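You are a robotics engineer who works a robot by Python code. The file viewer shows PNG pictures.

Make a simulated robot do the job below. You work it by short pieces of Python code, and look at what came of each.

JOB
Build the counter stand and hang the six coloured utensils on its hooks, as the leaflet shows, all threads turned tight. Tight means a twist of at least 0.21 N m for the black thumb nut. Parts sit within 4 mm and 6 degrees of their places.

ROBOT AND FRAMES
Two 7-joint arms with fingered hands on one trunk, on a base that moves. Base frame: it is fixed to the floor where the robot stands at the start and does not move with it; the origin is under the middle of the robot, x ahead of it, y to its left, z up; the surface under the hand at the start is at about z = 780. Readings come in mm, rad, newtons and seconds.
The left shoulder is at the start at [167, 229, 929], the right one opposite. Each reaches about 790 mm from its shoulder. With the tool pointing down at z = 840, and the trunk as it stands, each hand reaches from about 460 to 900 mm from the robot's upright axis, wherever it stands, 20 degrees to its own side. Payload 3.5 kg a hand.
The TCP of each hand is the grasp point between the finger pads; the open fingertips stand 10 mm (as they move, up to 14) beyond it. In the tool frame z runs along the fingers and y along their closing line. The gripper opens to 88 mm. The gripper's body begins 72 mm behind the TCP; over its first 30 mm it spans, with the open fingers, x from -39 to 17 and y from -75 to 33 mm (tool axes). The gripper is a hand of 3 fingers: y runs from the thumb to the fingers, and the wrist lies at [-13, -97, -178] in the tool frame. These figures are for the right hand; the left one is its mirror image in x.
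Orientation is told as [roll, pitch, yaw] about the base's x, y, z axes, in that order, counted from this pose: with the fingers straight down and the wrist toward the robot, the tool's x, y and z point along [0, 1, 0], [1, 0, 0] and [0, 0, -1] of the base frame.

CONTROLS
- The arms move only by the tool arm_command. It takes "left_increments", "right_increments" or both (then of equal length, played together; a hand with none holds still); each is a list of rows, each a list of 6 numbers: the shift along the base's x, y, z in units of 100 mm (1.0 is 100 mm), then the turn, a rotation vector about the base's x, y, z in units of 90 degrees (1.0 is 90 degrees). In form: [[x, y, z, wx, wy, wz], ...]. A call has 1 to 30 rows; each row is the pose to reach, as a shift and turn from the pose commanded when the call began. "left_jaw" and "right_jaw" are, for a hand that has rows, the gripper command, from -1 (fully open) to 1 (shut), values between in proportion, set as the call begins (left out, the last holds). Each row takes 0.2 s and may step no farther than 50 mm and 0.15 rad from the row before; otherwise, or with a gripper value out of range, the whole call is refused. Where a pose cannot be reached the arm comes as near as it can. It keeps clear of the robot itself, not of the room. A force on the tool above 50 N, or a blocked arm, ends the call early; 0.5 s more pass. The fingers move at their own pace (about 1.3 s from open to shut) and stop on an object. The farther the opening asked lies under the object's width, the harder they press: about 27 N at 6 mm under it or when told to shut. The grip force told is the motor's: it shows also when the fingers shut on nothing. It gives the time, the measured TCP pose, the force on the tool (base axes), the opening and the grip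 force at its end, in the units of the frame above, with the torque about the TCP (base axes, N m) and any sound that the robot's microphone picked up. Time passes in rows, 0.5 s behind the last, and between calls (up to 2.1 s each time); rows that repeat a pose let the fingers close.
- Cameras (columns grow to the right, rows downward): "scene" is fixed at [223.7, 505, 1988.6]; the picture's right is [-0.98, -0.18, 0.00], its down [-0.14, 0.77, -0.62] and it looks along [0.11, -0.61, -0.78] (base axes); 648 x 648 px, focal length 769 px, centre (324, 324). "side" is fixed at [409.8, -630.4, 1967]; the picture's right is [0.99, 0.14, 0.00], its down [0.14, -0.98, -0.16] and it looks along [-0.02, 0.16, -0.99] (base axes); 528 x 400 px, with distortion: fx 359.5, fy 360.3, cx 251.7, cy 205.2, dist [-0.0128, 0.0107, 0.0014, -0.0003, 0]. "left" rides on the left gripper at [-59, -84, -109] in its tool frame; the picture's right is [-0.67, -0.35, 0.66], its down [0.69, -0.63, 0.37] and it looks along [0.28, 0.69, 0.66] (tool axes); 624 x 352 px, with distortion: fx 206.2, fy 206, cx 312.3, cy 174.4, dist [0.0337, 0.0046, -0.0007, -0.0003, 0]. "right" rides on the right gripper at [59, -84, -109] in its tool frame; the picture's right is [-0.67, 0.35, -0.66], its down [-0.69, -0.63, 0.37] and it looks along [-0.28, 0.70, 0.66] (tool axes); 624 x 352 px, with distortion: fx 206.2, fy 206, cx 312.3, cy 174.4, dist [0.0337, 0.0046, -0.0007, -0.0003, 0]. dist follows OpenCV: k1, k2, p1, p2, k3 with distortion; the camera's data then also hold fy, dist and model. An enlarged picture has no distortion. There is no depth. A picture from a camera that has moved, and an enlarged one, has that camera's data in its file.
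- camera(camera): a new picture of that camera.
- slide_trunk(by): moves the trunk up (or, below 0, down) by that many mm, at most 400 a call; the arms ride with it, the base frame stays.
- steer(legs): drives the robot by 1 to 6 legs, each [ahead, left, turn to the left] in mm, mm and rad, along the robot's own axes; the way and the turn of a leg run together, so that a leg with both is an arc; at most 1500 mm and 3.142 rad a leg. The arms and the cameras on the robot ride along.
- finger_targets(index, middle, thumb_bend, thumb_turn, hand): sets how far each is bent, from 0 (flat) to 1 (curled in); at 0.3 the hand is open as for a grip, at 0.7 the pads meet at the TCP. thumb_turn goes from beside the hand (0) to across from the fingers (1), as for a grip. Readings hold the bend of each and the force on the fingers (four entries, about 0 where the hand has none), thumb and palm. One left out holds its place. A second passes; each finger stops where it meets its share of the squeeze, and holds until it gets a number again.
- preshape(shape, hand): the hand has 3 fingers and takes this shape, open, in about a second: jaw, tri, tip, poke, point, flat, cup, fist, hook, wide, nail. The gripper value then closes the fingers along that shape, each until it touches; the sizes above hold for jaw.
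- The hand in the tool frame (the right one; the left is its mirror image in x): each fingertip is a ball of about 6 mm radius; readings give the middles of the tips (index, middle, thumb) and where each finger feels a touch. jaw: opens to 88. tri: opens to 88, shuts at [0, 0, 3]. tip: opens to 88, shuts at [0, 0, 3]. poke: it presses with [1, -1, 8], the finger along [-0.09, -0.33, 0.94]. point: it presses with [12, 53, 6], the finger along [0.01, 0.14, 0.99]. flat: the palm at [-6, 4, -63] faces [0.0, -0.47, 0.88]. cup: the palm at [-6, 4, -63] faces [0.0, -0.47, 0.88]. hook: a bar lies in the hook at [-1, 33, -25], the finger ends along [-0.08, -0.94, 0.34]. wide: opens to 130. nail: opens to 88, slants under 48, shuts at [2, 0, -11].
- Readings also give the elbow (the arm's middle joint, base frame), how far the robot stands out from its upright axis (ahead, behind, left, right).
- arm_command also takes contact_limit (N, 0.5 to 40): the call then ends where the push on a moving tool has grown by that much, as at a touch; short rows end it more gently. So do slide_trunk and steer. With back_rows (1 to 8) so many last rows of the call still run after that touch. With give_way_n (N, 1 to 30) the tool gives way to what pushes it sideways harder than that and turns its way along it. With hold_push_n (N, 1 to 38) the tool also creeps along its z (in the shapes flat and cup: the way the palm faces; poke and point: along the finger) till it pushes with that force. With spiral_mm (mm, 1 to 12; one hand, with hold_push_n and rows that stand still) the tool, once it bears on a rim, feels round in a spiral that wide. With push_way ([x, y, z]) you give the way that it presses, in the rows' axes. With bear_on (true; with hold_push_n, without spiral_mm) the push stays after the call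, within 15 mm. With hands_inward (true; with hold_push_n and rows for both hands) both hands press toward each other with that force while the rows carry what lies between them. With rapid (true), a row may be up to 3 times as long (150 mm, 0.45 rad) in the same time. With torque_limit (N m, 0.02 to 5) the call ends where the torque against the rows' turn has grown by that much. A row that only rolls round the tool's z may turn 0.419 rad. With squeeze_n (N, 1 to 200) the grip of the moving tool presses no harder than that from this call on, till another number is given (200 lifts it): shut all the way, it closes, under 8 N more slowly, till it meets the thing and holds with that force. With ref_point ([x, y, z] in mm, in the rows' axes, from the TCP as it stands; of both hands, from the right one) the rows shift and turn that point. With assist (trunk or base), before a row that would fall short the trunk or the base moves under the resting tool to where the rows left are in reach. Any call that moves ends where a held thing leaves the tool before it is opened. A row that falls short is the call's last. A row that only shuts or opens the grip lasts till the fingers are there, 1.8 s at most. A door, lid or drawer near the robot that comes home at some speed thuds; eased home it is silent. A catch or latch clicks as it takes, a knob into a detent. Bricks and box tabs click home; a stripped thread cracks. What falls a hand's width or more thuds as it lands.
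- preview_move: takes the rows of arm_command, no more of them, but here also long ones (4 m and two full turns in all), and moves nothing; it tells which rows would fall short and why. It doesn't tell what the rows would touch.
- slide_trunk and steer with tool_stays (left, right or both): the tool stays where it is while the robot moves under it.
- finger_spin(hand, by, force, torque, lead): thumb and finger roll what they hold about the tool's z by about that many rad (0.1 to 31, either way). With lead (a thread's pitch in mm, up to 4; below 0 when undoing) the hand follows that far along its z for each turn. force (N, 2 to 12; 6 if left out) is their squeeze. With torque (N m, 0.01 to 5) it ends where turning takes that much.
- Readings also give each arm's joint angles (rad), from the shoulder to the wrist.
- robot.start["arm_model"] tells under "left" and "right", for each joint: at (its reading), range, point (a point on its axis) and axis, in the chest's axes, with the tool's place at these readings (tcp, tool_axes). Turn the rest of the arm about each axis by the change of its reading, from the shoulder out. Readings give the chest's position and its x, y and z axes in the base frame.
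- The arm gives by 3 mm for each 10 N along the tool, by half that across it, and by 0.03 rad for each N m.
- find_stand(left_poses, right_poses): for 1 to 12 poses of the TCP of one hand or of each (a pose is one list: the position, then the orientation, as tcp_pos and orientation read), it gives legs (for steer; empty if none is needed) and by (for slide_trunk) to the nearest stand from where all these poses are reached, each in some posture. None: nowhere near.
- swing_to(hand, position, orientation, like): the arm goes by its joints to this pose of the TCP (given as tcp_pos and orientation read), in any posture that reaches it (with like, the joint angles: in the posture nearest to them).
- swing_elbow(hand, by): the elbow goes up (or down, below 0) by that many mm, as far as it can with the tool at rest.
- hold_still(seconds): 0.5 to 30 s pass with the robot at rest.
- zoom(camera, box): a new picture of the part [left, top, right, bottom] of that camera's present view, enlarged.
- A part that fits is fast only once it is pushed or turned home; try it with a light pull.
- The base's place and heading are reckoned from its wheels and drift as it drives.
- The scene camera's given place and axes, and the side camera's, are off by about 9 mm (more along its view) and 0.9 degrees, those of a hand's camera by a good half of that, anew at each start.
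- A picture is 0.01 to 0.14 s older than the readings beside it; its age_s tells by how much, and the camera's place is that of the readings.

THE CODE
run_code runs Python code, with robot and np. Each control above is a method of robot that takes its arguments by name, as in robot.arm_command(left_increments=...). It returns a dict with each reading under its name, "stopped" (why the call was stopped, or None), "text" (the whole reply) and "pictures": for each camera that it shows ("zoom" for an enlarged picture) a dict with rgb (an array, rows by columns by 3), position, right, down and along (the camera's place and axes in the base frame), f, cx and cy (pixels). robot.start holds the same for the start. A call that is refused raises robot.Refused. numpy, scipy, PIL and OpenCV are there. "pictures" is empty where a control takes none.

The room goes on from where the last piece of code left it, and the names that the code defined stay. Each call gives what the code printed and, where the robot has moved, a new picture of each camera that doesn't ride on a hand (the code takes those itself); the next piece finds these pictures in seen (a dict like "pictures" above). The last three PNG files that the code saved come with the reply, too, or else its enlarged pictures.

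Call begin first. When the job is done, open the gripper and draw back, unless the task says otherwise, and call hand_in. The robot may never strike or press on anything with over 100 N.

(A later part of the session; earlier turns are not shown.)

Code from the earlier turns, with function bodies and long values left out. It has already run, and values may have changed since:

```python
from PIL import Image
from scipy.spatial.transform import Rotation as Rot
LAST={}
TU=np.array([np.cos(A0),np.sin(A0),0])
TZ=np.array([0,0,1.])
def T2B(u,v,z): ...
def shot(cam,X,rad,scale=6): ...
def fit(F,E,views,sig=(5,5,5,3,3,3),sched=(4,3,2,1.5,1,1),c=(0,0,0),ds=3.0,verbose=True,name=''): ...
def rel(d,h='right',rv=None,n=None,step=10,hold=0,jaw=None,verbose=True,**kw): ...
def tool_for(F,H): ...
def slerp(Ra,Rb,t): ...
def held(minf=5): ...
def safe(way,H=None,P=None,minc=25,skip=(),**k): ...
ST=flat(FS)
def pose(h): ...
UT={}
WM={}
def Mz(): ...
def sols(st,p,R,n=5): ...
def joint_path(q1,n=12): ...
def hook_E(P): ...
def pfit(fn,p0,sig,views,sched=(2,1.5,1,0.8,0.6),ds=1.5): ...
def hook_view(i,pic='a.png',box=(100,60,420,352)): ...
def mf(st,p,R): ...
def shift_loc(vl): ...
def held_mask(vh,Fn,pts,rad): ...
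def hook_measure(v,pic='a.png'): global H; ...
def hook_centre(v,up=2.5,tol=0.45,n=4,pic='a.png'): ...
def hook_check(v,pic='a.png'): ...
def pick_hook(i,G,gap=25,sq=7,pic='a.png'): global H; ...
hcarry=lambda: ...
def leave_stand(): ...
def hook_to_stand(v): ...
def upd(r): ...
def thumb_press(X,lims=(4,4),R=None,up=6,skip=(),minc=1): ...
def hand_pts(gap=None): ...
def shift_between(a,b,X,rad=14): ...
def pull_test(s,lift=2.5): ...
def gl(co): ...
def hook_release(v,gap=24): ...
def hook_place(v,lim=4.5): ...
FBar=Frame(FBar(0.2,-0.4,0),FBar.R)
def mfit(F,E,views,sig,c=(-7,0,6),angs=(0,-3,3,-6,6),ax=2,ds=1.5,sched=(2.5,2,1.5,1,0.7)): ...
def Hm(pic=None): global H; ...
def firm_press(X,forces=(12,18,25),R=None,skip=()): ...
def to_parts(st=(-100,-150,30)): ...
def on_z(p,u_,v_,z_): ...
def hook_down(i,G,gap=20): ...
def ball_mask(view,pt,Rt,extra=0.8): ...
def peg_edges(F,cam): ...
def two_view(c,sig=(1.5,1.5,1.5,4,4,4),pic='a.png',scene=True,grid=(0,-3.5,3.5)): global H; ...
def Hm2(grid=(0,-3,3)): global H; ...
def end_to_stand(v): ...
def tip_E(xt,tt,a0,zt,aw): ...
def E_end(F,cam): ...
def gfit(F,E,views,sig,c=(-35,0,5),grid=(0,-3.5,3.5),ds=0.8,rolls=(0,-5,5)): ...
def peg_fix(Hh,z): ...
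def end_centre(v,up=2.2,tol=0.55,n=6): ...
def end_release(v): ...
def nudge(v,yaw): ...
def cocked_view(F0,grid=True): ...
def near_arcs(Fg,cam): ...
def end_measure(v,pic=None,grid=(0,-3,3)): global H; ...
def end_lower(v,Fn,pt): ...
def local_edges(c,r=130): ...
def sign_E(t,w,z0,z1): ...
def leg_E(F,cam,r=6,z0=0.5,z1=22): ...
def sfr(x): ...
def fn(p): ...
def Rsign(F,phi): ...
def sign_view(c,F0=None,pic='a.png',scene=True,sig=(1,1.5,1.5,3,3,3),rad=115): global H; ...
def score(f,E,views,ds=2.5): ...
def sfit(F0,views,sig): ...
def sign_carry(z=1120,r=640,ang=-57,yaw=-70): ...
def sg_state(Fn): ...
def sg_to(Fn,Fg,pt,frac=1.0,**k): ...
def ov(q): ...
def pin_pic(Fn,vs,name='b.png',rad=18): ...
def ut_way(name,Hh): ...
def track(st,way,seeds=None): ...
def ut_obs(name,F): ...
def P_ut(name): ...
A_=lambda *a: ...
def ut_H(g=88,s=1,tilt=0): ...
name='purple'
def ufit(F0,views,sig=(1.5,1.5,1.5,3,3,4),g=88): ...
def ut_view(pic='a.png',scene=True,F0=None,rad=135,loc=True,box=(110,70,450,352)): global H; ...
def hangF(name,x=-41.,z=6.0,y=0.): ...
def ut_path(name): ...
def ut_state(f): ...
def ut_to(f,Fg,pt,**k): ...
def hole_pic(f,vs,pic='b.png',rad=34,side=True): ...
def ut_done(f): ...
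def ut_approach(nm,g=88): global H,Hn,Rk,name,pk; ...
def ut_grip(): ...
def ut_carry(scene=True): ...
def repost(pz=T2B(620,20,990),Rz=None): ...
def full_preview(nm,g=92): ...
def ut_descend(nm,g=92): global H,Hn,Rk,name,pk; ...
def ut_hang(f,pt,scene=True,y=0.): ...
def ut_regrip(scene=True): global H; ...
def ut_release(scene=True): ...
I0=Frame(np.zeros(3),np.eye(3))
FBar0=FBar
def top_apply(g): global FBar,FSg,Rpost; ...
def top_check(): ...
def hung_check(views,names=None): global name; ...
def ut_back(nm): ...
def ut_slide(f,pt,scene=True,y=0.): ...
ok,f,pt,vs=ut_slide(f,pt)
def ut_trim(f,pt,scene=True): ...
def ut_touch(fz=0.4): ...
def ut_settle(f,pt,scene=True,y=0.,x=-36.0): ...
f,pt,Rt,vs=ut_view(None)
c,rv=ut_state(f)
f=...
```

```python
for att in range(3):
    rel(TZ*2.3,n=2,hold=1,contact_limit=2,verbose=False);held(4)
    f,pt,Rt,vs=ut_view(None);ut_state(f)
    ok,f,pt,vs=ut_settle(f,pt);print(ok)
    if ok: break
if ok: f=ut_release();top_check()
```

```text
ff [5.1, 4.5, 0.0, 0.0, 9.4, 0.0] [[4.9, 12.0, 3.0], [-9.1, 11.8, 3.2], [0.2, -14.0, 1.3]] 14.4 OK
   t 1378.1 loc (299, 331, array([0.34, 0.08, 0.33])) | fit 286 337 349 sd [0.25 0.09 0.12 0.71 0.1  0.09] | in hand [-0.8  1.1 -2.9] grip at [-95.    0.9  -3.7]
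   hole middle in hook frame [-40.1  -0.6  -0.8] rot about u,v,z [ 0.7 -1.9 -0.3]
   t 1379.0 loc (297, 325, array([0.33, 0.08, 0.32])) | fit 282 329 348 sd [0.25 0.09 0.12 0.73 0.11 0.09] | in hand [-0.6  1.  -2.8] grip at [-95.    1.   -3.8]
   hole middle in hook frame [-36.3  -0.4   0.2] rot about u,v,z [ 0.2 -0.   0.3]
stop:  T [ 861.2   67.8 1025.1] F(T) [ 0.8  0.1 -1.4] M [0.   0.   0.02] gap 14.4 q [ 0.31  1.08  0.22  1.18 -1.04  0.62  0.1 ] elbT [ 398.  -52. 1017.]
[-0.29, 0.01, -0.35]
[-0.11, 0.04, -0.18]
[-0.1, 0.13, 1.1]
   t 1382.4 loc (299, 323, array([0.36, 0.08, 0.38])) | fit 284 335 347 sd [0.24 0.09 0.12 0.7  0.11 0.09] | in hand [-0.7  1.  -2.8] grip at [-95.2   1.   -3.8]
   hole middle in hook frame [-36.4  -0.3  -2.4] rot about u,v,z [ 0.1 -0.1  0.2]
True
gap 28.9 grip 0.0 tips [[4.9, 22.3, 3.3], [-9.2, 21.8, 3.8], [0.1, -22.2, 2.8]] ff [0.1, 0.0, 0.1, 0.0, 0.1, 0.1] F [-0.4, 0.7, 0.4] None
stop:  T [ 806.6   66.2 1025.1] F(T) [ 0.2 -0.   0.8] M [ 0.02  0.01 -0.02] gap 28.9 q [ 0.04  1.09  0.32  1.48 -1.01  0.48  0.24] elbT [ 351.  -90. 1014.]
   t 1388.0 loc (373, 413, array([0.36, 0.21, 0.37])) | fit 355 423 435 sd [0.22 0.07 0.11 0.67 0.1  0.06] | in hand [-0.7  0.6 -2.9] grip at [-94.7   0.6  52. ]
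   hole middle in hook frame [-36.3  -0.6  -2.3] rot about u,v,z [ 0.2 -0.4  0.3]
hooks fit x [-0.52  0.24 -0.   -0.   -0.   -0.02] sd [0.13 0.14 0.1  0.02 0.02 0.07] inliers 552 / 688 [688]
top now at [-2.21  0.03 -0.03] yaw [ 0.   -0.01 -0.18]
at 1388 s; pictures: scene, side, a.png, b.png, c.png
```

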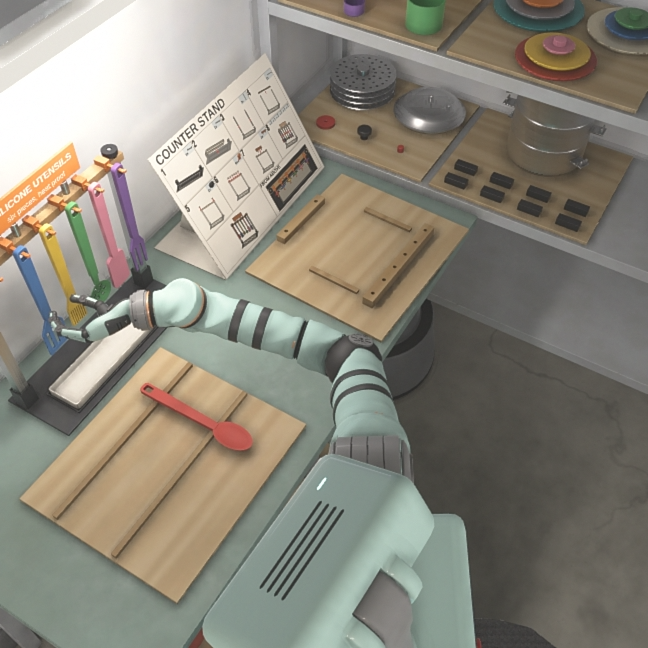

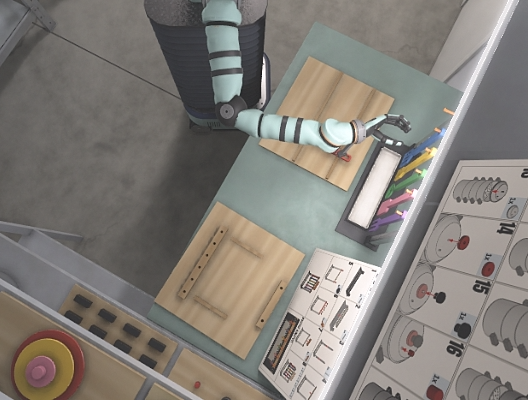

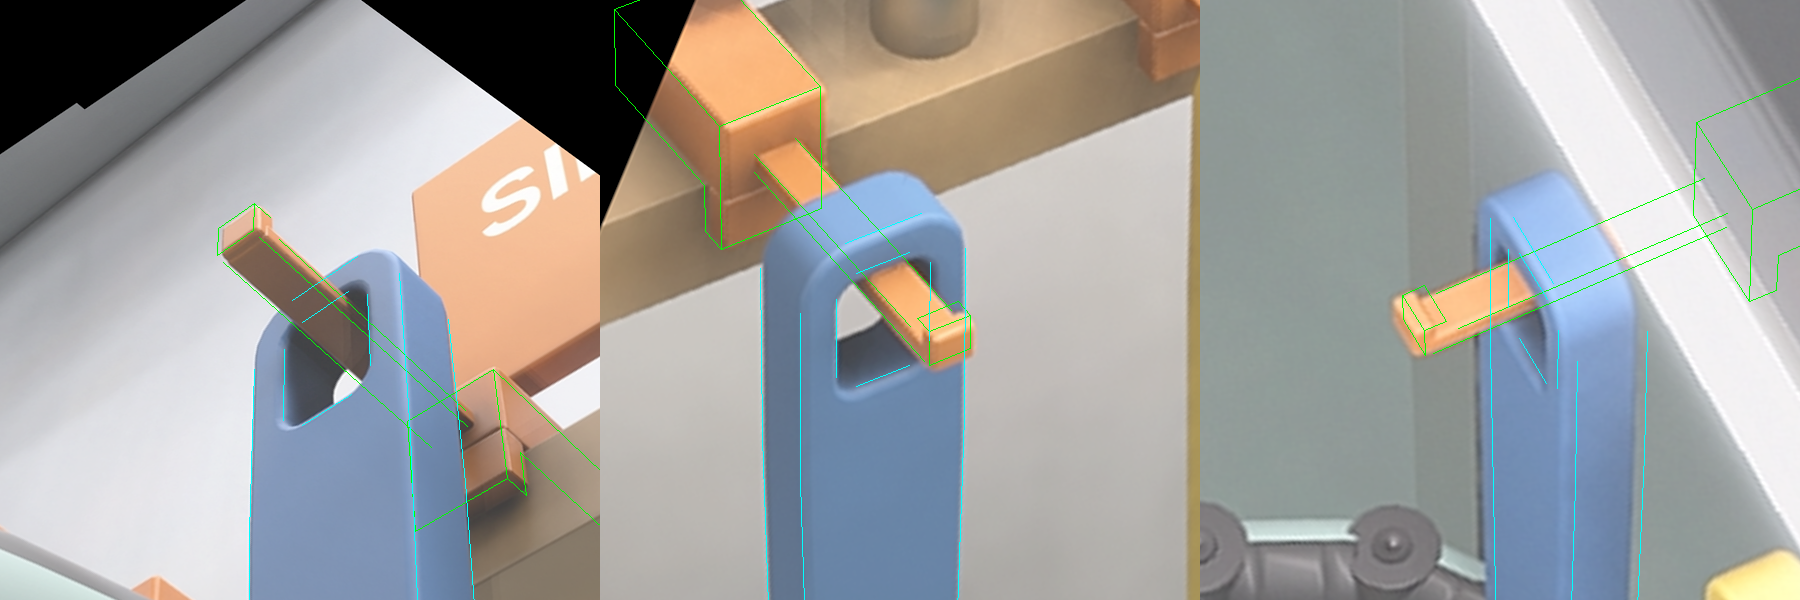

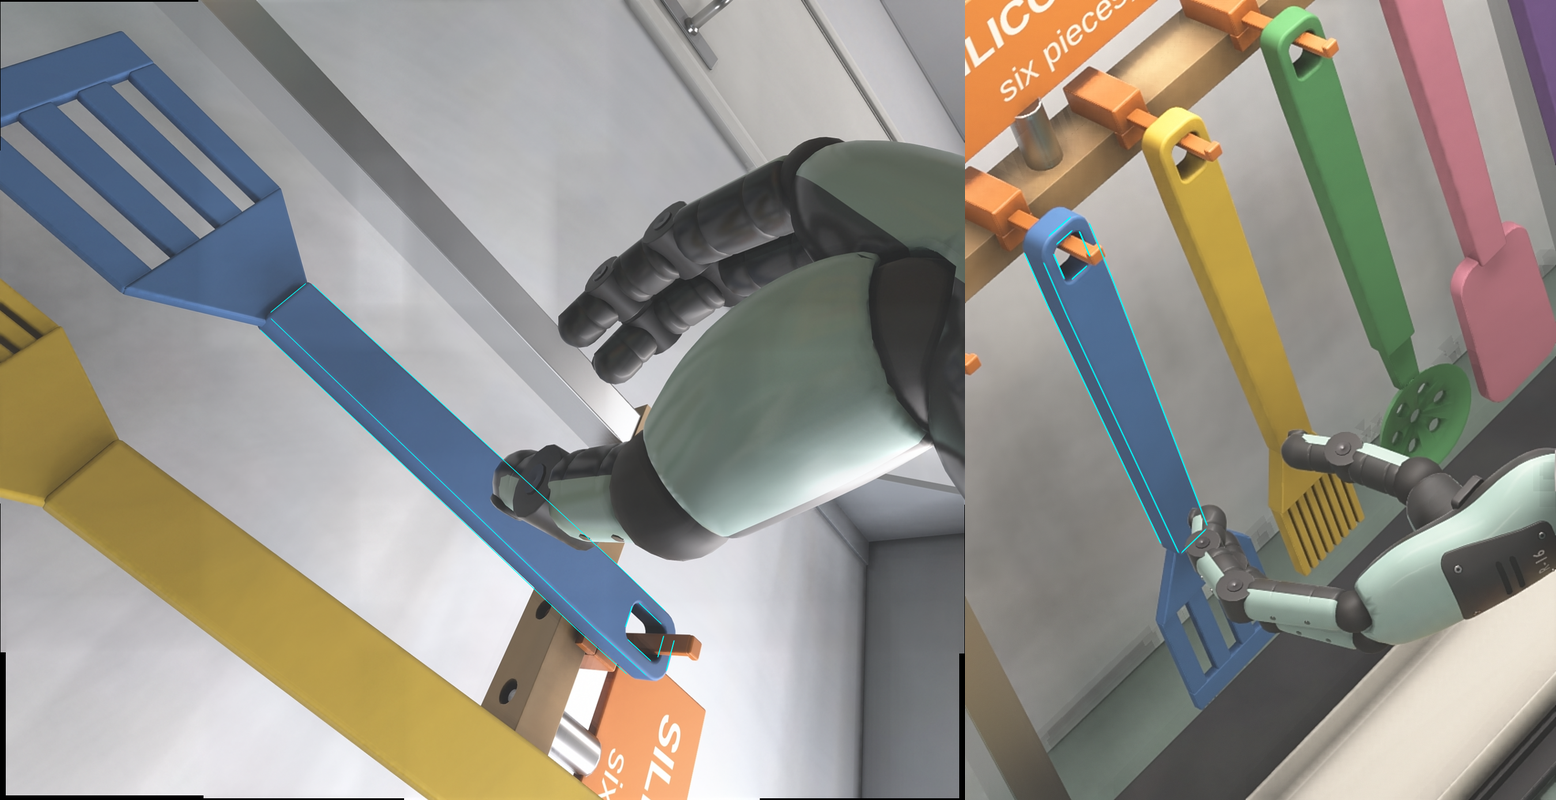

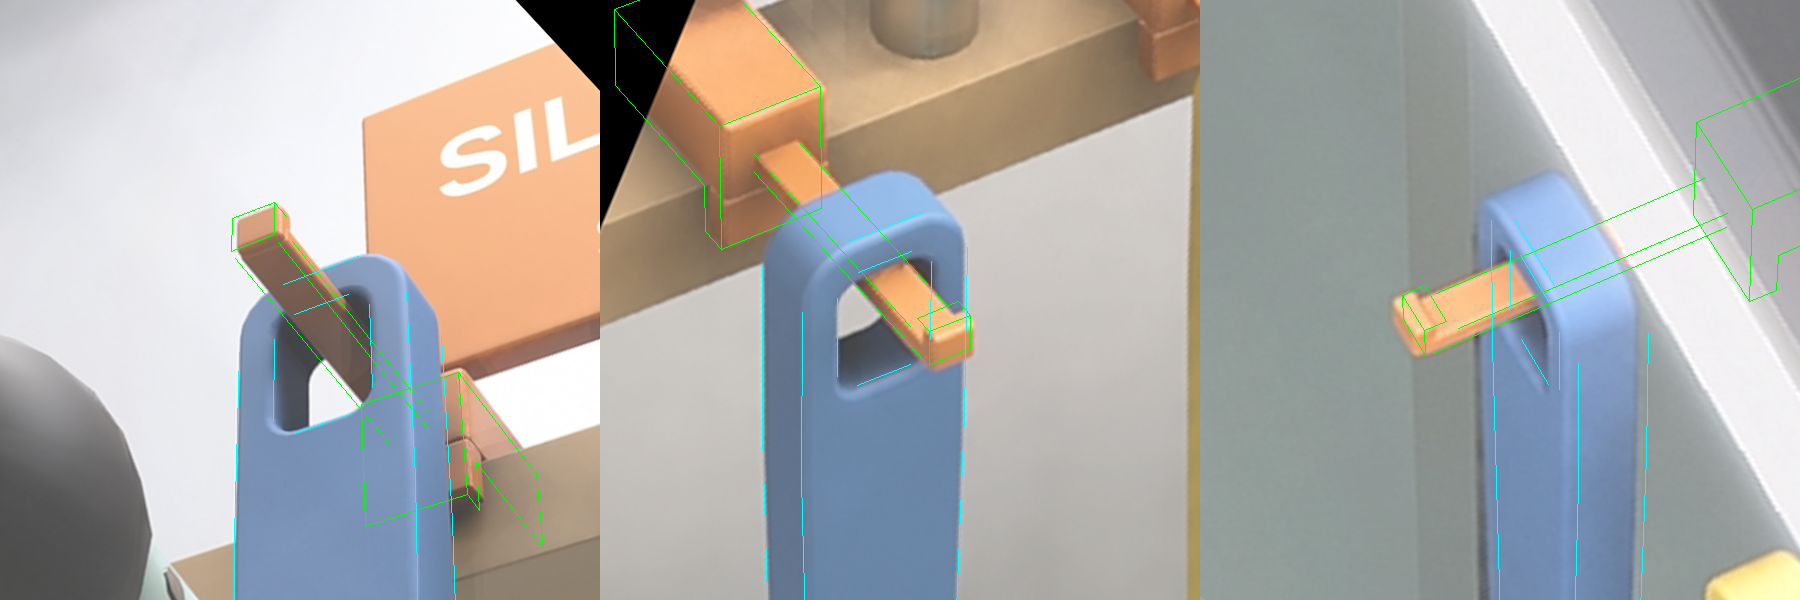

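```python
def top_meas():
    sv=shot('scene',FBar(-20,-40,0),175,5)
    g=fit(I0,WM['hooks'],[sv],sig=(2,2,0.1,0.02,0.02,0.2),c=FBar.O,sched=(2,1.5,1,0.8),ds=2,verbose=False)
    d=FBar0.inv((g.O+g.R@FBar.O)[None])[0];print('t %.0f top'%LAST['time_s'],d.round(2),'yaw %.2f'%Rot.from_matrix(FBar0.R.T@g.R@FBar.R).as_rotvec(degrees=True)[2]);return g,sv
top_meas()
for k in range(3):
    upd(robot.hold_still(seconds=10));g,sv=top_meas()
qs=shot('scene',ST(0,-171.5,815),35,6);qd=shot('side',ST(0,-171.5,815),35,6)
a=Image.fromarray(qs['rgb']).resize((700,700),Image.LANCZOS);b=Image.fromarray(qd['rgb']).resize((700,700),Image.LANCZOS);I=Image.new('RGB',(1400,700));I.paste(a,(0,0));I.paste(b,(700,0));I.save('a.png')
```

```text
t 1388 top [-2.2   0.04 -0.03] yaw -0.16
t 1398 top [-2.18  0.02 -0.03] yaw -0.18
t 1408 top [-2.18  0.03 -0.03] yaw -0.18
t 1418 top [-2.19  0.04 -0.03] yaw -0.17
at 1418 s; pictures: scene, side, a.png
```

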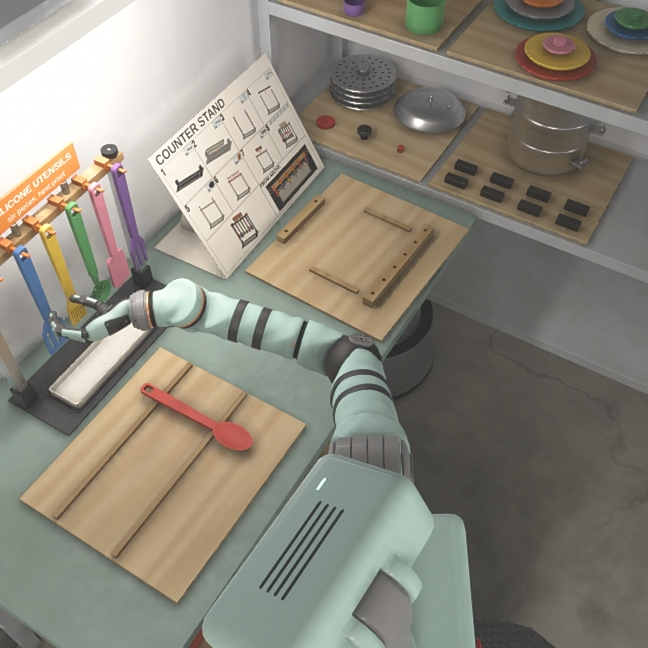

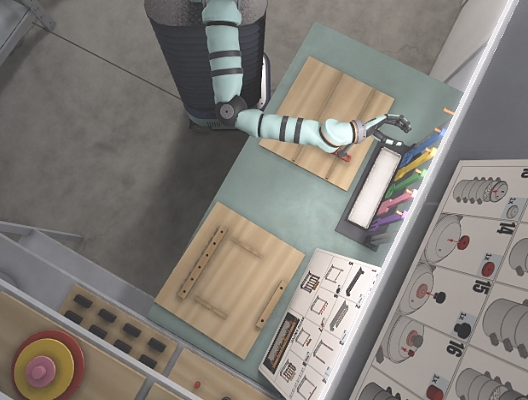

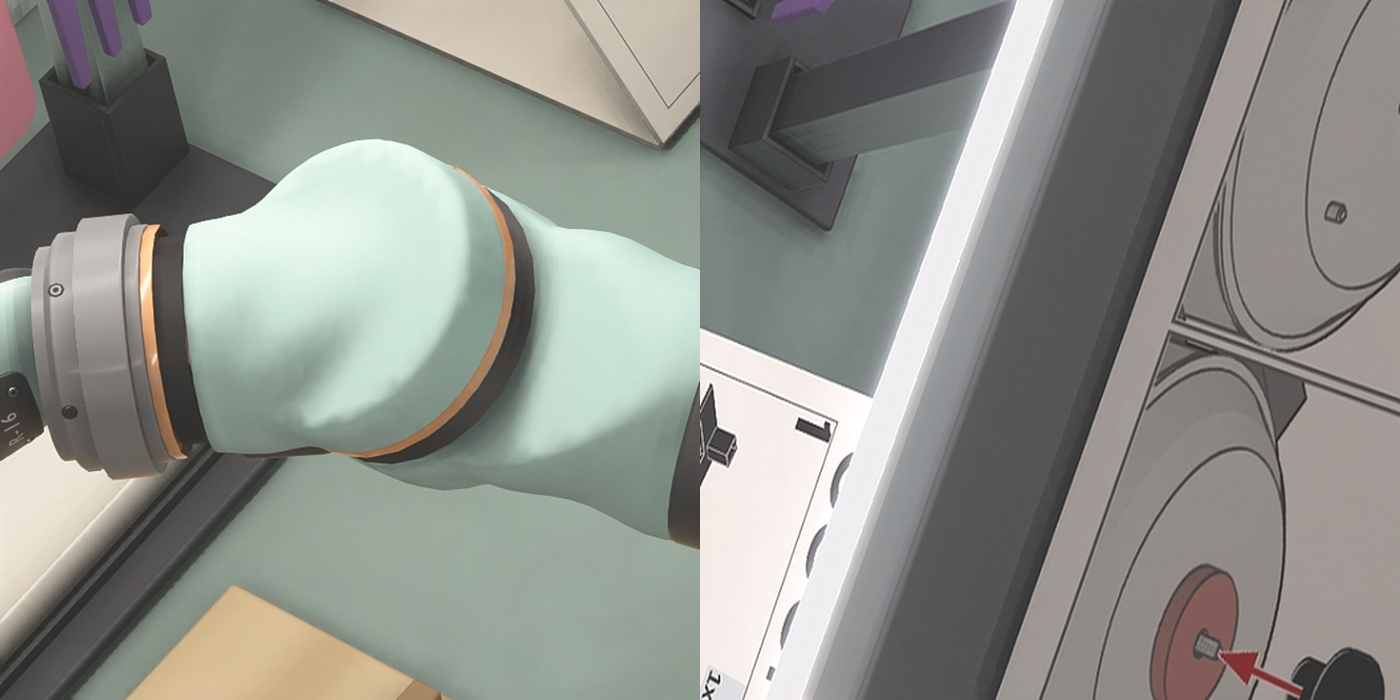

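```python
pk_,Rk_=tool_for(UT['red'],ut_H(92));Rk=Rk_
p,R=pose('right');a=T2B(625,120,980)
safe([(p-TU*40,R),((p+a)/2+TZ*10-TU*25,slerp(R,Rk_,0.5)),(a,Rk_)],minc=20,step=35,ang=0.12)
q=np.array(LAST['right_joint angles'])
if q[0]<0 or q[4]>-0.6: repost(a,Rk_)
if full_preview('red',92) and ut_descend('red',92): f,pt,Rt,vs=ut_grip()
```

```text
stop:  T [624.1 119.  979.7] F(T) [-0.   0.7  0.2] M [ 0.   -0.01  0.03] gap 28.9 q [-0.87  1.99  0.64  1.54 -0.8   1.16  1.4 ] elbT [ 381.  -77. 1252.]
0.72 [ 0.37  1.85 -0.48  1.6  -1.    1.25  1.51]
[622. 112. 984.] [ 0.02 -0.01 -1.  ] [ 374.  -83. 1247.]
[623. 106. 986.] [ 0.02 -0.01 -1.  ] [ 371.  -88. 1244.]
[624. 103. 986.] [ 0.02 -0.01 -1.  ] [ 370.  -91. 1238.]
[624. 105. 984.] [ 0.02 -0.01 -1.  ] [ 372.  -93. 1232.]
[625. 111. 982.] [ 0.01 -0.   -1.  ] [ 375.  -94. 1226.]
[625. 120. 980.] [-0.  0. -1.] [ 381.  -92. 1220.]
clearance [('arm29', (154.9, 'hand15', np.float64(6.0))), ('arm87', (158.1, 'hand15', np.float64(6.0))), ('arm-29', (166.4, 'hand15', np.float64(6.0))), ('h_yellow', (170.3, 'hand15', np.float64(6.0)))]
stop:  T [624.3 119.5 980. ] F(T) [ 0.8  0.4 -0.5] M [ 0.04  0.03 -0.01] gap 28.9 q [ 0.26  1.87 -0.38  1.62 -0.97  1.23  1.5 ] elbT [ 382.  -89. 1226.]
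21 every row is in reach
right fingertips at the last pose, as now bent (base frame): [[856.0, -137.0, 1023.0], [857.0, -137.0, 1037.0], [842.0, -178.0, 1028.0]]
clearance [('h_red', (3.0, 'hand2', np.float64(1.0))), ('uboard', (7.9, 'hand1', np.float64(1.0))), ('table', (16.9, 'hand1', np.float64(1.0))), ('hd_red', (49.0, 'hand0', np.float64(1.0)))]
grip clearance 3.0
goto err T [-0.4  1.   0.5] rot [-0.03 -0.02  0.14] F [0.0, -0.2, -0.4] q [ 0.2   1.63 -0.63  1.32 -0.92  1.19  1.08] None
  approach err T [-0.94  2.89 -1.13] rot [-0.23 -0.09  0.34] 421 518 [0.1  0.19 0.25]
  approach err T [ 0.18 -3.44  0.35] rot [-0.1   0.11  0.28] 477 514 [0.09 0.15 0.22]
  approach err T [0.3  2.16 0.18] rot [-0.28 -0.04  0.29] 438 514 [0.1  0.19 0.25]
stop:  T [623.6  23.3 808. ] F(T) [1.7 0.5 0.8] M [-0.02 -0.04 -0.03] gap 29.0 q [ 0.22  1.57 -0.65  1.27 -0.95  1.19  1.05] elbT [ 389. -101. 1133.]
cam fit x [-0.73  0.48  0.47  0.05 -0.1  -0.01] sd [0.1  0.19 0.23 0.04 0.09 0.06] inliers 346 / 388 [388]
grip point [-92.2  -2.6  -4.5]
stop:  T [622.3  25.7 807.1] F(T) [0.1 0.3 0.7] M [ 0.04 -0.01 -0.01] gap 29.0 q [ 0.23  1.57 -0.65  1.28 -0.95  1.18  1.07] elbT [ 388. -100. 1131.]
cam fit x [-0.16 -0.06  0.15  0.06 -0.06 -0.03] sd [0.1  0.19 0.24 0.04 0.09 0.06] inliers 354 / 387 [387]
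grip point [-92.1   0.2  -4.3]
gap 13.1 grip 10.1 tips [[5.4, 12.8, 2.8], [-9.4, 13.8, 3.9], [-0.7, -13.2, 2.7]] ff [6.0, 4.3, 0.0, 0.0, 10.4, 0.2] F [0.5, 1.1, 0.0] None
   ff [6.0, 4.3, 0.0, 0.0, 10.4, 0.2] [[5.4, 12.8, 2.8], [-9.4, 13.8, 3.9], [-0.7, -13.2, 2.7]] 13.1 OK
stop:  T [622.4  27.1 823.5] F(T) [-0.  -0.5 -1.1] M [0.02 0.01 0.  ] gap 13.4 q [ 0.22  1.61 -0.64  1.31 -0.93  1.19  1.08] elbT [ 387. -102. 1142.]
   ff [5.8, 4.5, 0.0, 0.0, 10.2, 0.1] [[5.4, 12.8, 2.8], [-9.4, 13.8, 3.9], [-0.3, -13.9, 2.7]] 13.4 OK
   t 1434.6 loc (250, 290, array([0.28, 0.67, 0.26])) | fit 292 329 338 sd [0.22 0.08 0.11 0.76 0.1  0.07] | in hand [-0.8 -0.4 -1.6] grip at [-92.4   0.2  -4.5]
at 1435 s; pictures: scene, side, a.png, b.png
```

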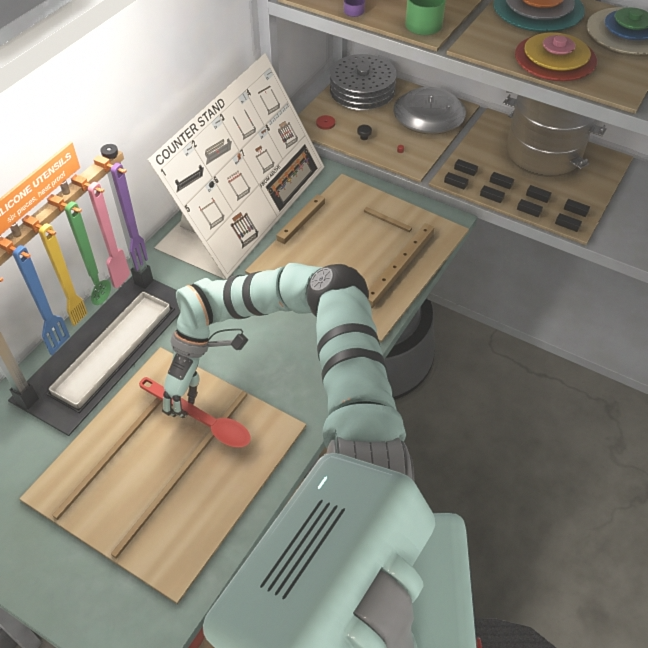

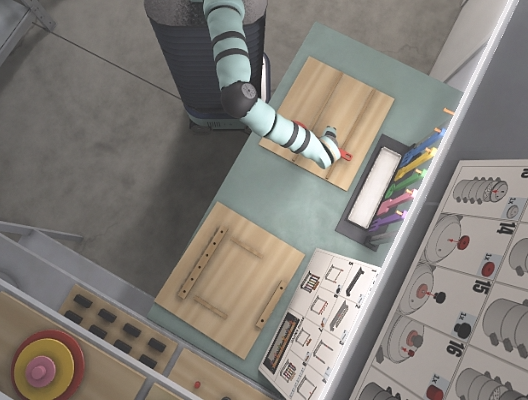

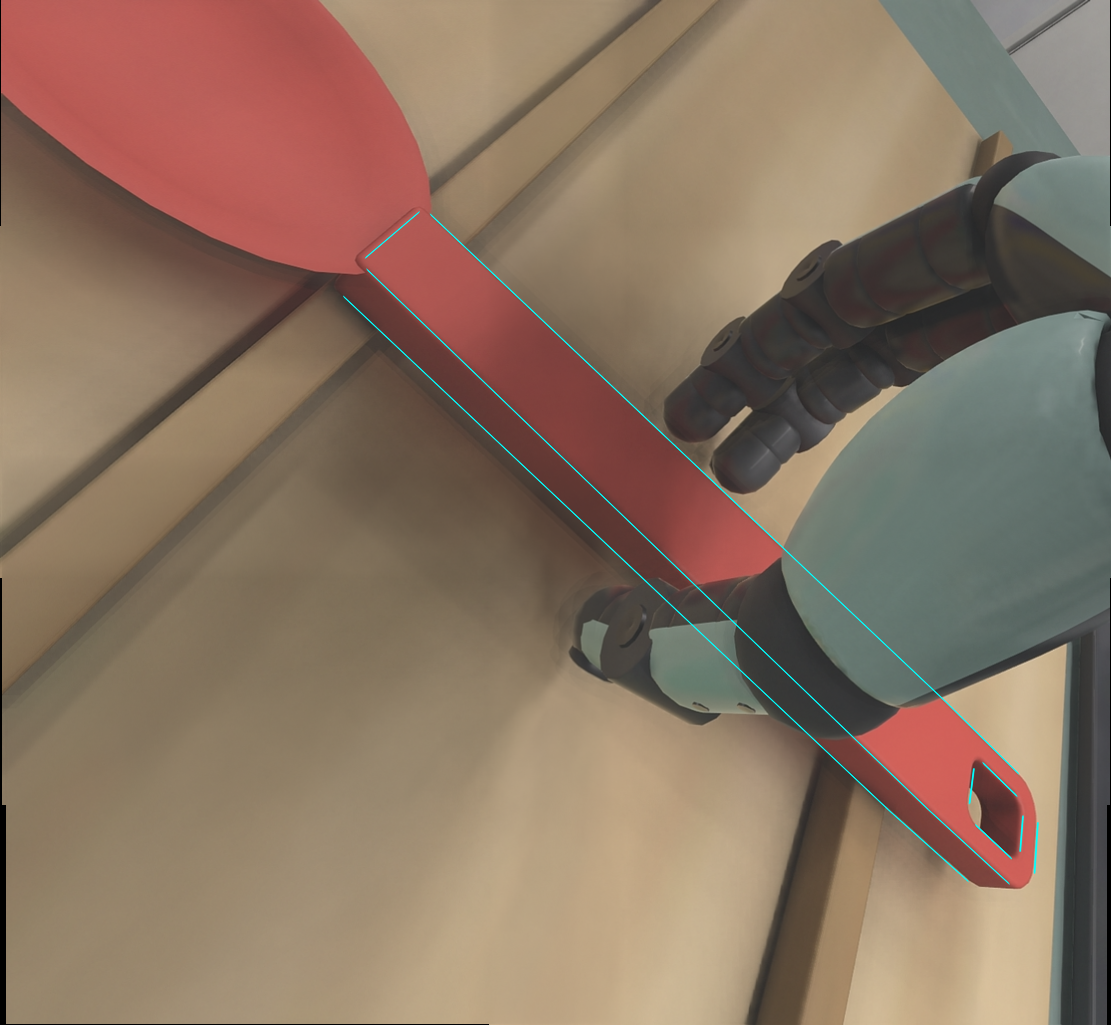

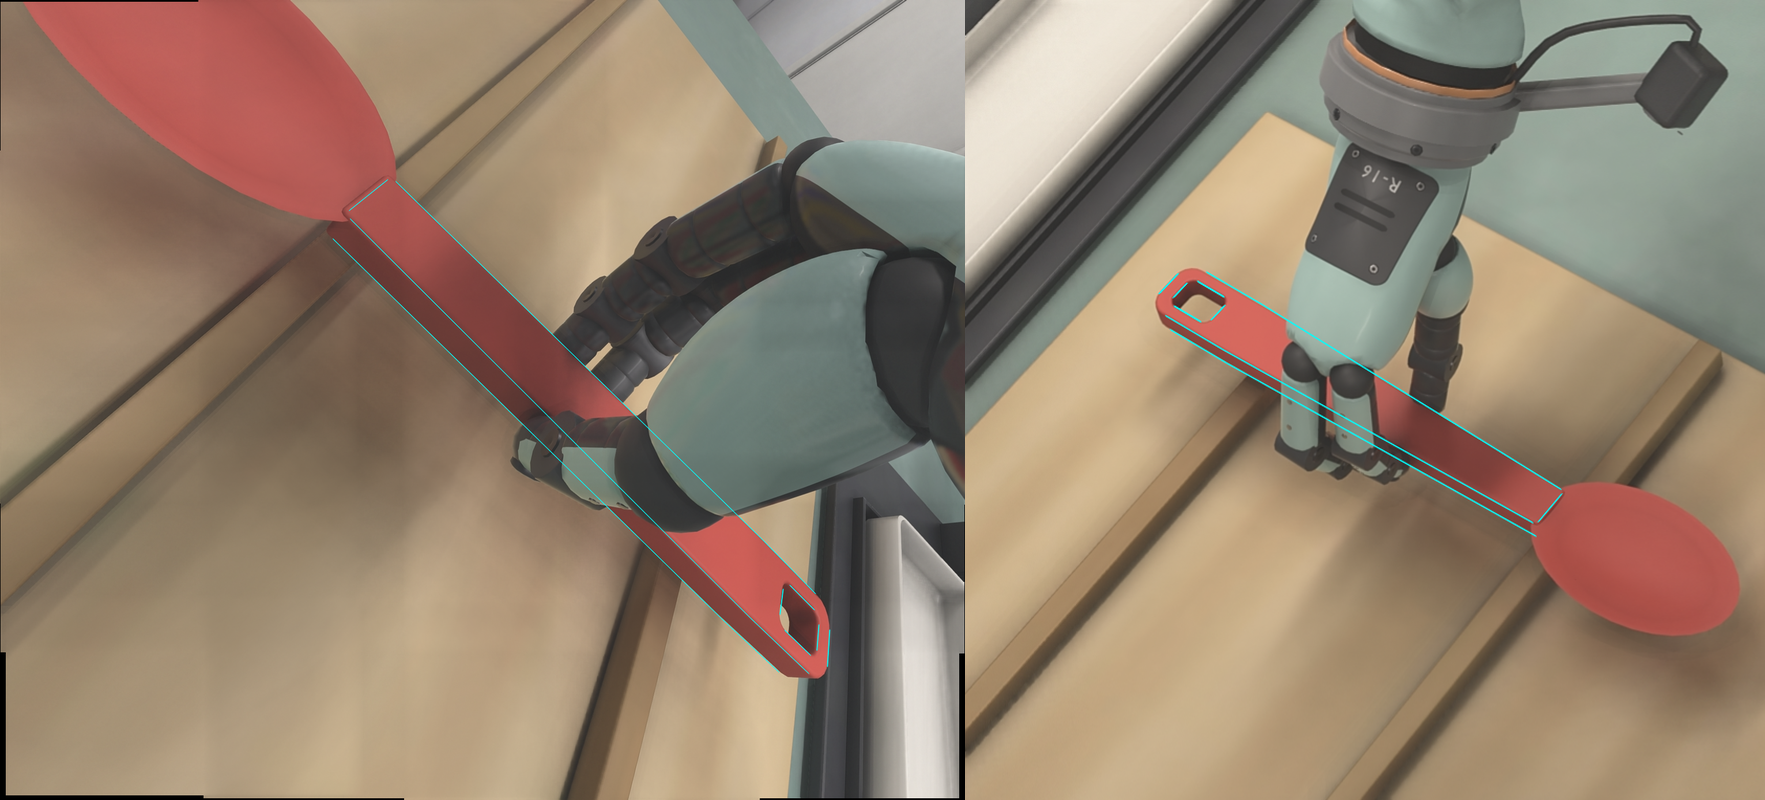

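```python
f,pt,Rt,vs=ut_carry()
```

```text
clearance [('hd_blue', (9.0, 'held', np.float64(4.0))), ('postL', (13.7, 'held', np.float64(4.0))), ('hk145', (14.3, 'held', np.float64(4.0))), ('top', (20.7, 'held', np.float64(4.0))), ('h_blue', (23.3, 'held', np.float64(3.9))), ('hk87', (43.2, 'held', np.float64(4.0)))]
stop:  T [ 813.1  123.8 1036.2] F(T) [ 0.5  1.  -0.1] M [-0.03 -0.    0.  ] gap 11.5 q [ 0.79  1.74 -1.17  1.59  1.35  0.61 -1.51] elbT [ 406.  -80. 1196.]
   ff [5.5, 4.8, 0.1, 0.0, 10.3, 0.0] [[5.5, 11.7, 2.3], [-9.3, 13.3, 3.5], [-1.1, -13.1, 3.6]] 11.5 OK
   t 1441.1 loc (340, 416, array([0.46, 0.21, 0.52])) | fit 257 304 341 sd [0.34 0.1  0.13 0.75 0.13 0.1 ] | in hand [-1.1  1.7  0.3] grip at [-92.    0.   -3.8]
   hole middle in hook frame [-79.9   1.2   5.4] rot about u,v,z [-2.   2.2  0.1]
stop:  T [ 828.7  125.4 1038.2] F(T) [ 0.2  0.5 -0.3] M [ 0.    0.02 -0.01] gap 11.1 q [ 0.8   1.68 -1.16  1.51  1.32  0.65 -1.5 ] elbT [ 418.  -76. 1184.]
   ff [5.5, 4.9, 0.0, 0.0, 10.5, 0.0] [[6.0, 12.7, 3.2], [-9.3, 13.3, 3.5], [0.6, -12.9, 3.1]] 11.1 OK
   t 1442.7 loc (258, 325, array([0.41, 0.16, 0.37])) | fit 270 309 341 sd [0.27 0.1  0.13 0.71 0.12 0.1 ] | in hand [-1.4  1.2 -1.2] grip at [-91.3  -0.5  -3.5]
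   hole middle in hook frame [-69.8  -2.2   5.2] rot about u,v,z [ 1.7 -0.4 -0.6]
at 1443 s; pictures: scene, side, a.png, b.png
```

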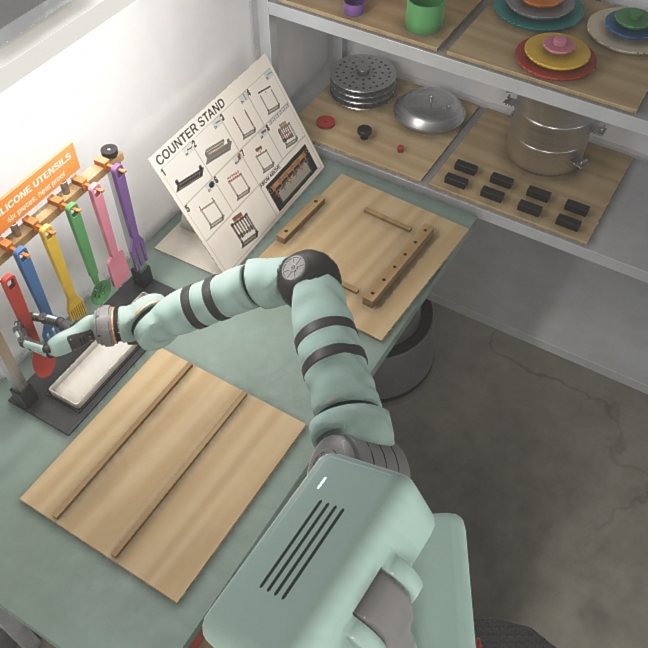

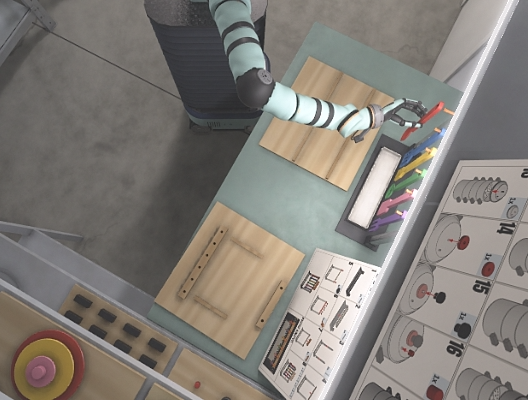

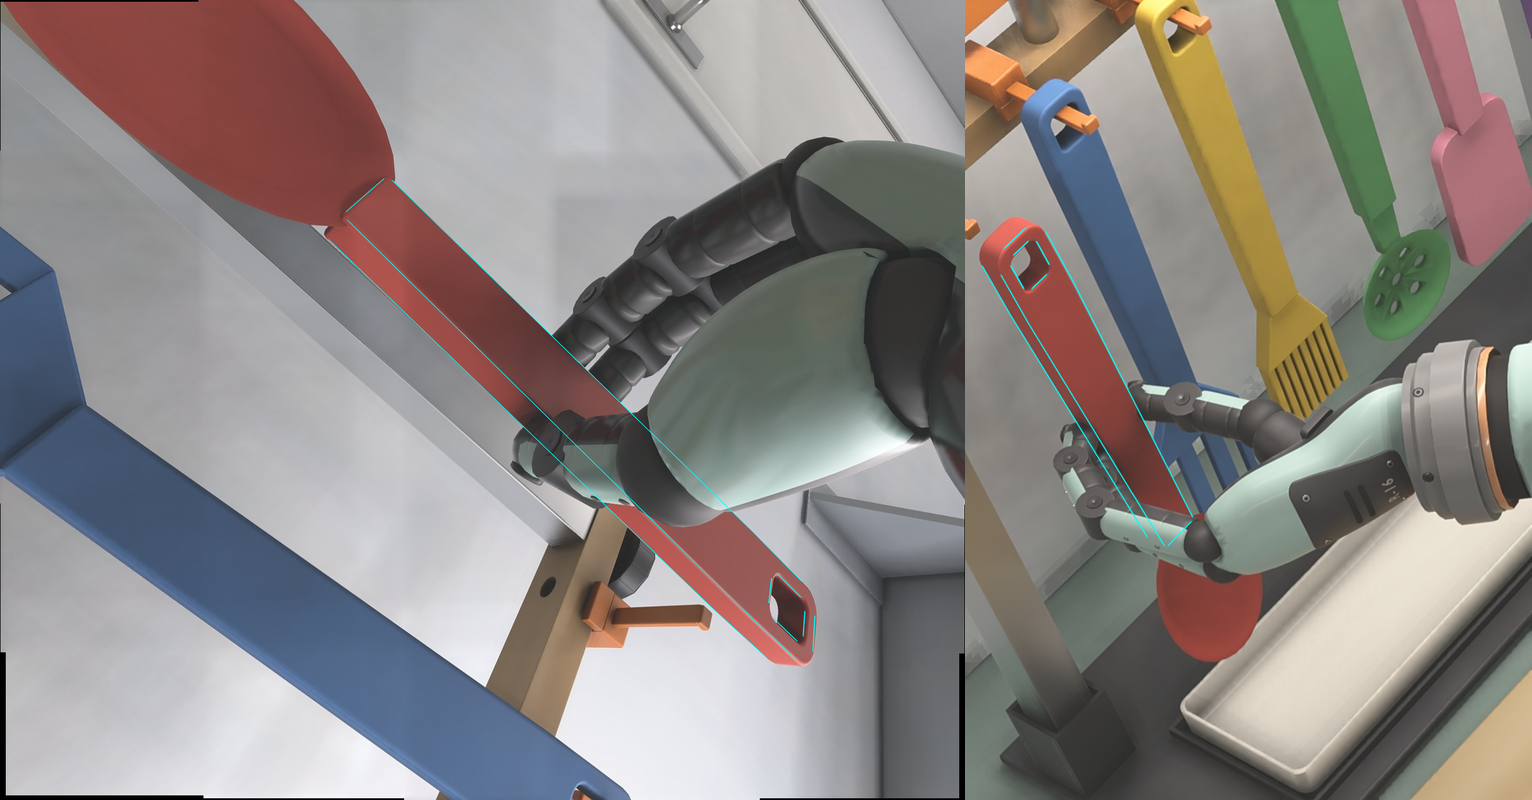

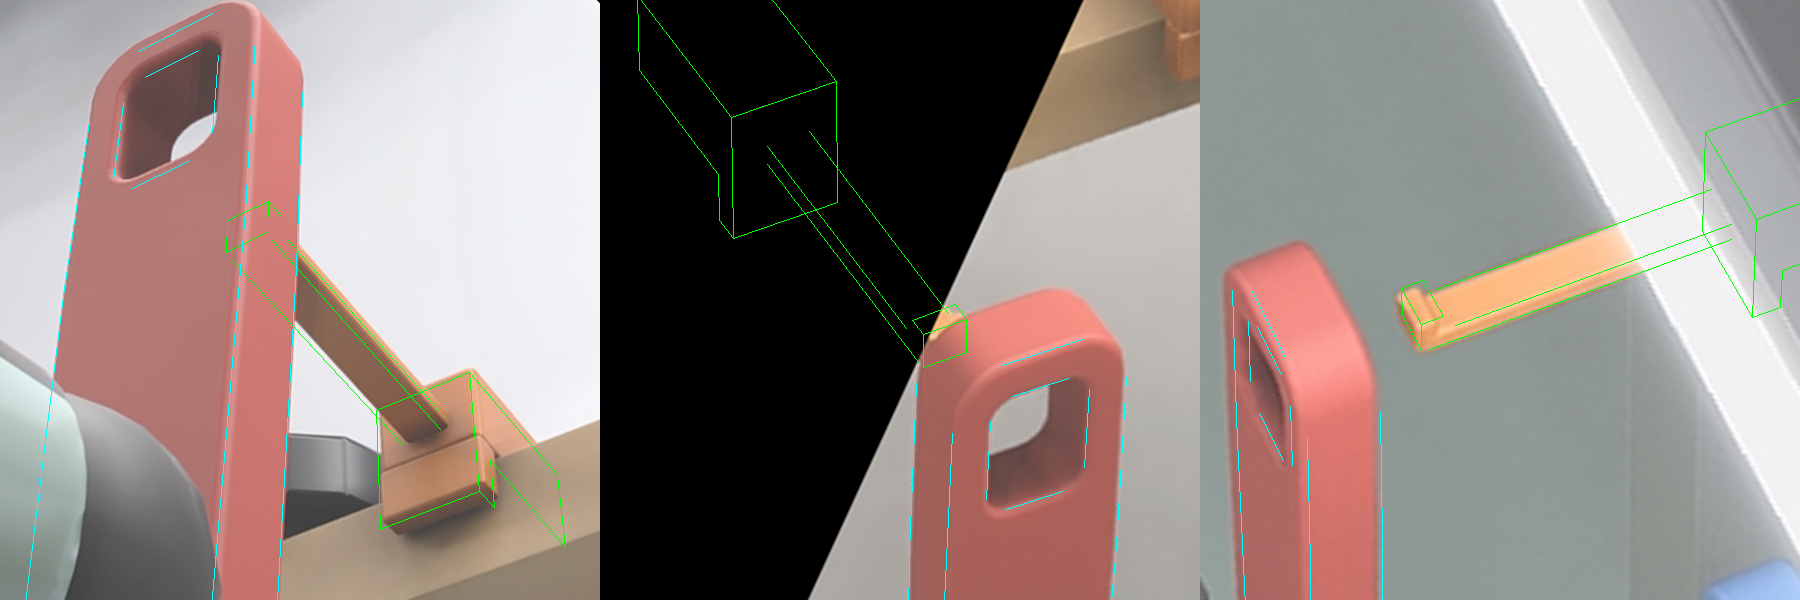

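```python
f,pt=ut_trim(f,pt)
ok,f,pt,vs=ut_slide(f,pt);print(ok)
```

```text
hole middle in hook frame [-69.8  -2.2   5.2] rot about u,v,z [ 1.7 -0.4 -0.6]
   t 1443.5 loc (266, 318, array([0.41, 0.14, 0.37])) | fit 261 302 338 sd [0.27 0.09 0.13 0.75 0.12 0.1 ] | in hand [ 0.1  1.2 -1.2] grip at [-91.2  -0.3  -3.7]
   hole middle in hook frame [-66.4  -0.3   6.2] rot about u,v,z [ 0.  -0.3  1.3]
   hole middle in hook frame [-66.4  -0.3   6.2] rot about u,v,z [ 0.  -0.3  1.3]
stop:  T [ 859.4  125.3 1038.7] F(T) [-0.2  0.5  0.1] M [-0.02 -0.02  0.  ] gap 11.1 q [ 0.88  1.6  -1.19  1.34  1.12  0.59 -1.29] elbT [ 433.  -58. 1165.]
   ff [5.6, 4.9, 0.1, 0.0, 10.5, 0.0] [[6.0, 12.7, 3.2], [-9.3, 13.3, 3.5], [0.6, -12.9, 3.1]] 11.1 OK
   t 1445.1 loc (173, 186, array([0.49, 0.11, 0.36])) | fit 218 246 253 sd [0.3  0.09 0.13 0.79 0.15 0.12] | in hand [ 0.1  1.4 -1.2] grip at [-92.1   0.2  -4.3]
   hole middle in hook frame [-37.3  -0.4   7.3] rot about u,v,z [ 0.  -0.1  1. ]
   t 1445.9 loc (166, 187, array([0.5 , 0.11, 0.33])) | fit 217 250 257 sd [0.29 0.09 0.13 0.78 0.15 0.12] | in hand [-0.1  1.3 -1.4] grip at [-92.    0.1  -4.1]
   hole middle in hook frame [-36.3   0.4  -0. ] rot about u,v,z [0.1 0.1 0.3]
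stop: stopped in row 4 (right hand): the force on the tool changed by as muc T [ 860.3  125.7 1029.1] F(T) [-0.1 -0.4  1. ] M [ 0.01 -0.02  0.02] gap 11.1 q [ 0.87  1.58 -1.18  1.33  1.15  0.59 -1.33] elbT [ 436.  -60. 1163.]
[0.07, -0.18, 0.91]
   t 1447.9 loc (155, 180, array([0.51, 0.12, 0.33])) | fit 216 257 262 sd [0.42 0.1  0.13 0.77 0.15 0.11] | in hand [-0.1  1.2 -1.5] grip at [-91.8   0.5  -4.6]
   hole middle in hook frame [-36.3  -0.4  -1.8] rot about u,v,z [ 0.2 -0.1  0.2]
True
at 1448 s; pictures: scene, side, a.png
```

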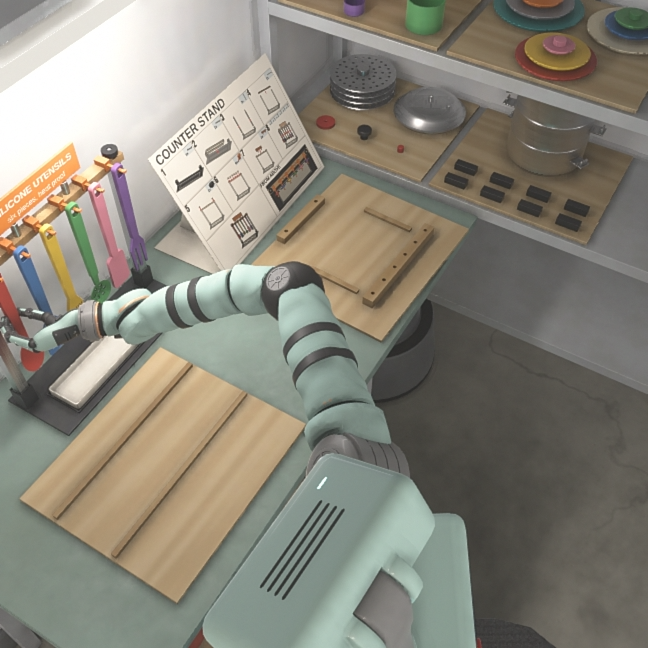

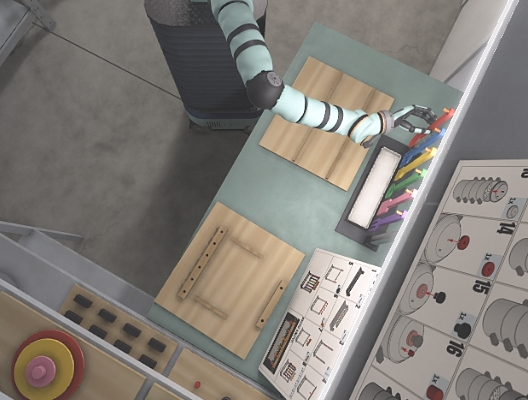

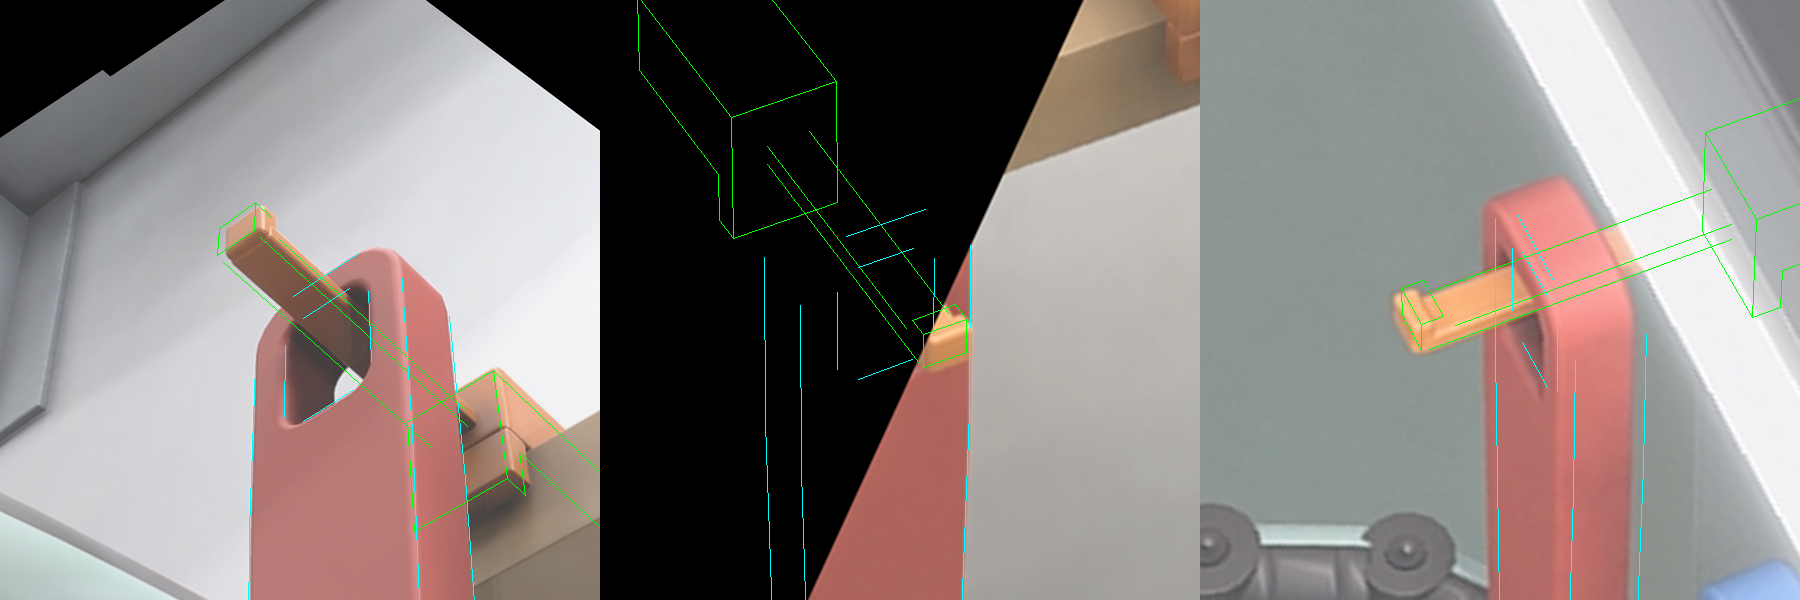

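```python
f=ut_release();sv=top_check()
```

```text
gap 29.7 grip 0.1 tips [[5.2, 21.6, 3.2], [-9.3, 21.8, 3.1], [0.3, -21.5, 2.2]] ff [0.0, 0.0, 0.0, 0.0, 0.0, 0.0] F [0.4, 0.1, 0.6] None
stop:  T [ 804.6  124.1 1030. ] F(T) [-0.2  0.   0.6] M [-0.02  0.03 -0.05] gap 29.7 q [ 0.72  1.73 -1.12  1.62  1.42  0.66 -1.64] elbT [ 407.  -80. 1189.]
   t 1453.5 loc (208, 260, array([0.38, 0.26, 0.39])) | fit 293 335 342 sd [0.38 0.07 0.12 0.77 0.15 0.08] | in hand [-0.7  1.  -1.4] grip at [-91.7  -0.3  51.8]
   hole middle in hook frame [-36.5  -0.3  -1.8] rot about u,v,z [ 0.2 -0.3 -0.4]
hooks fit x [-0.26  0.13 -0.   -0.   -0.   -0.  ] sd [0.13 0.14 0.1  0.02 0.02 0.07] inliers 547 / 690 [690]
top now at [-2.5   0.07 -0.03] yaw [ 0.   -0.01 -0.18]
at 1453 s; pictures: scene, side, b.png, c.png
```

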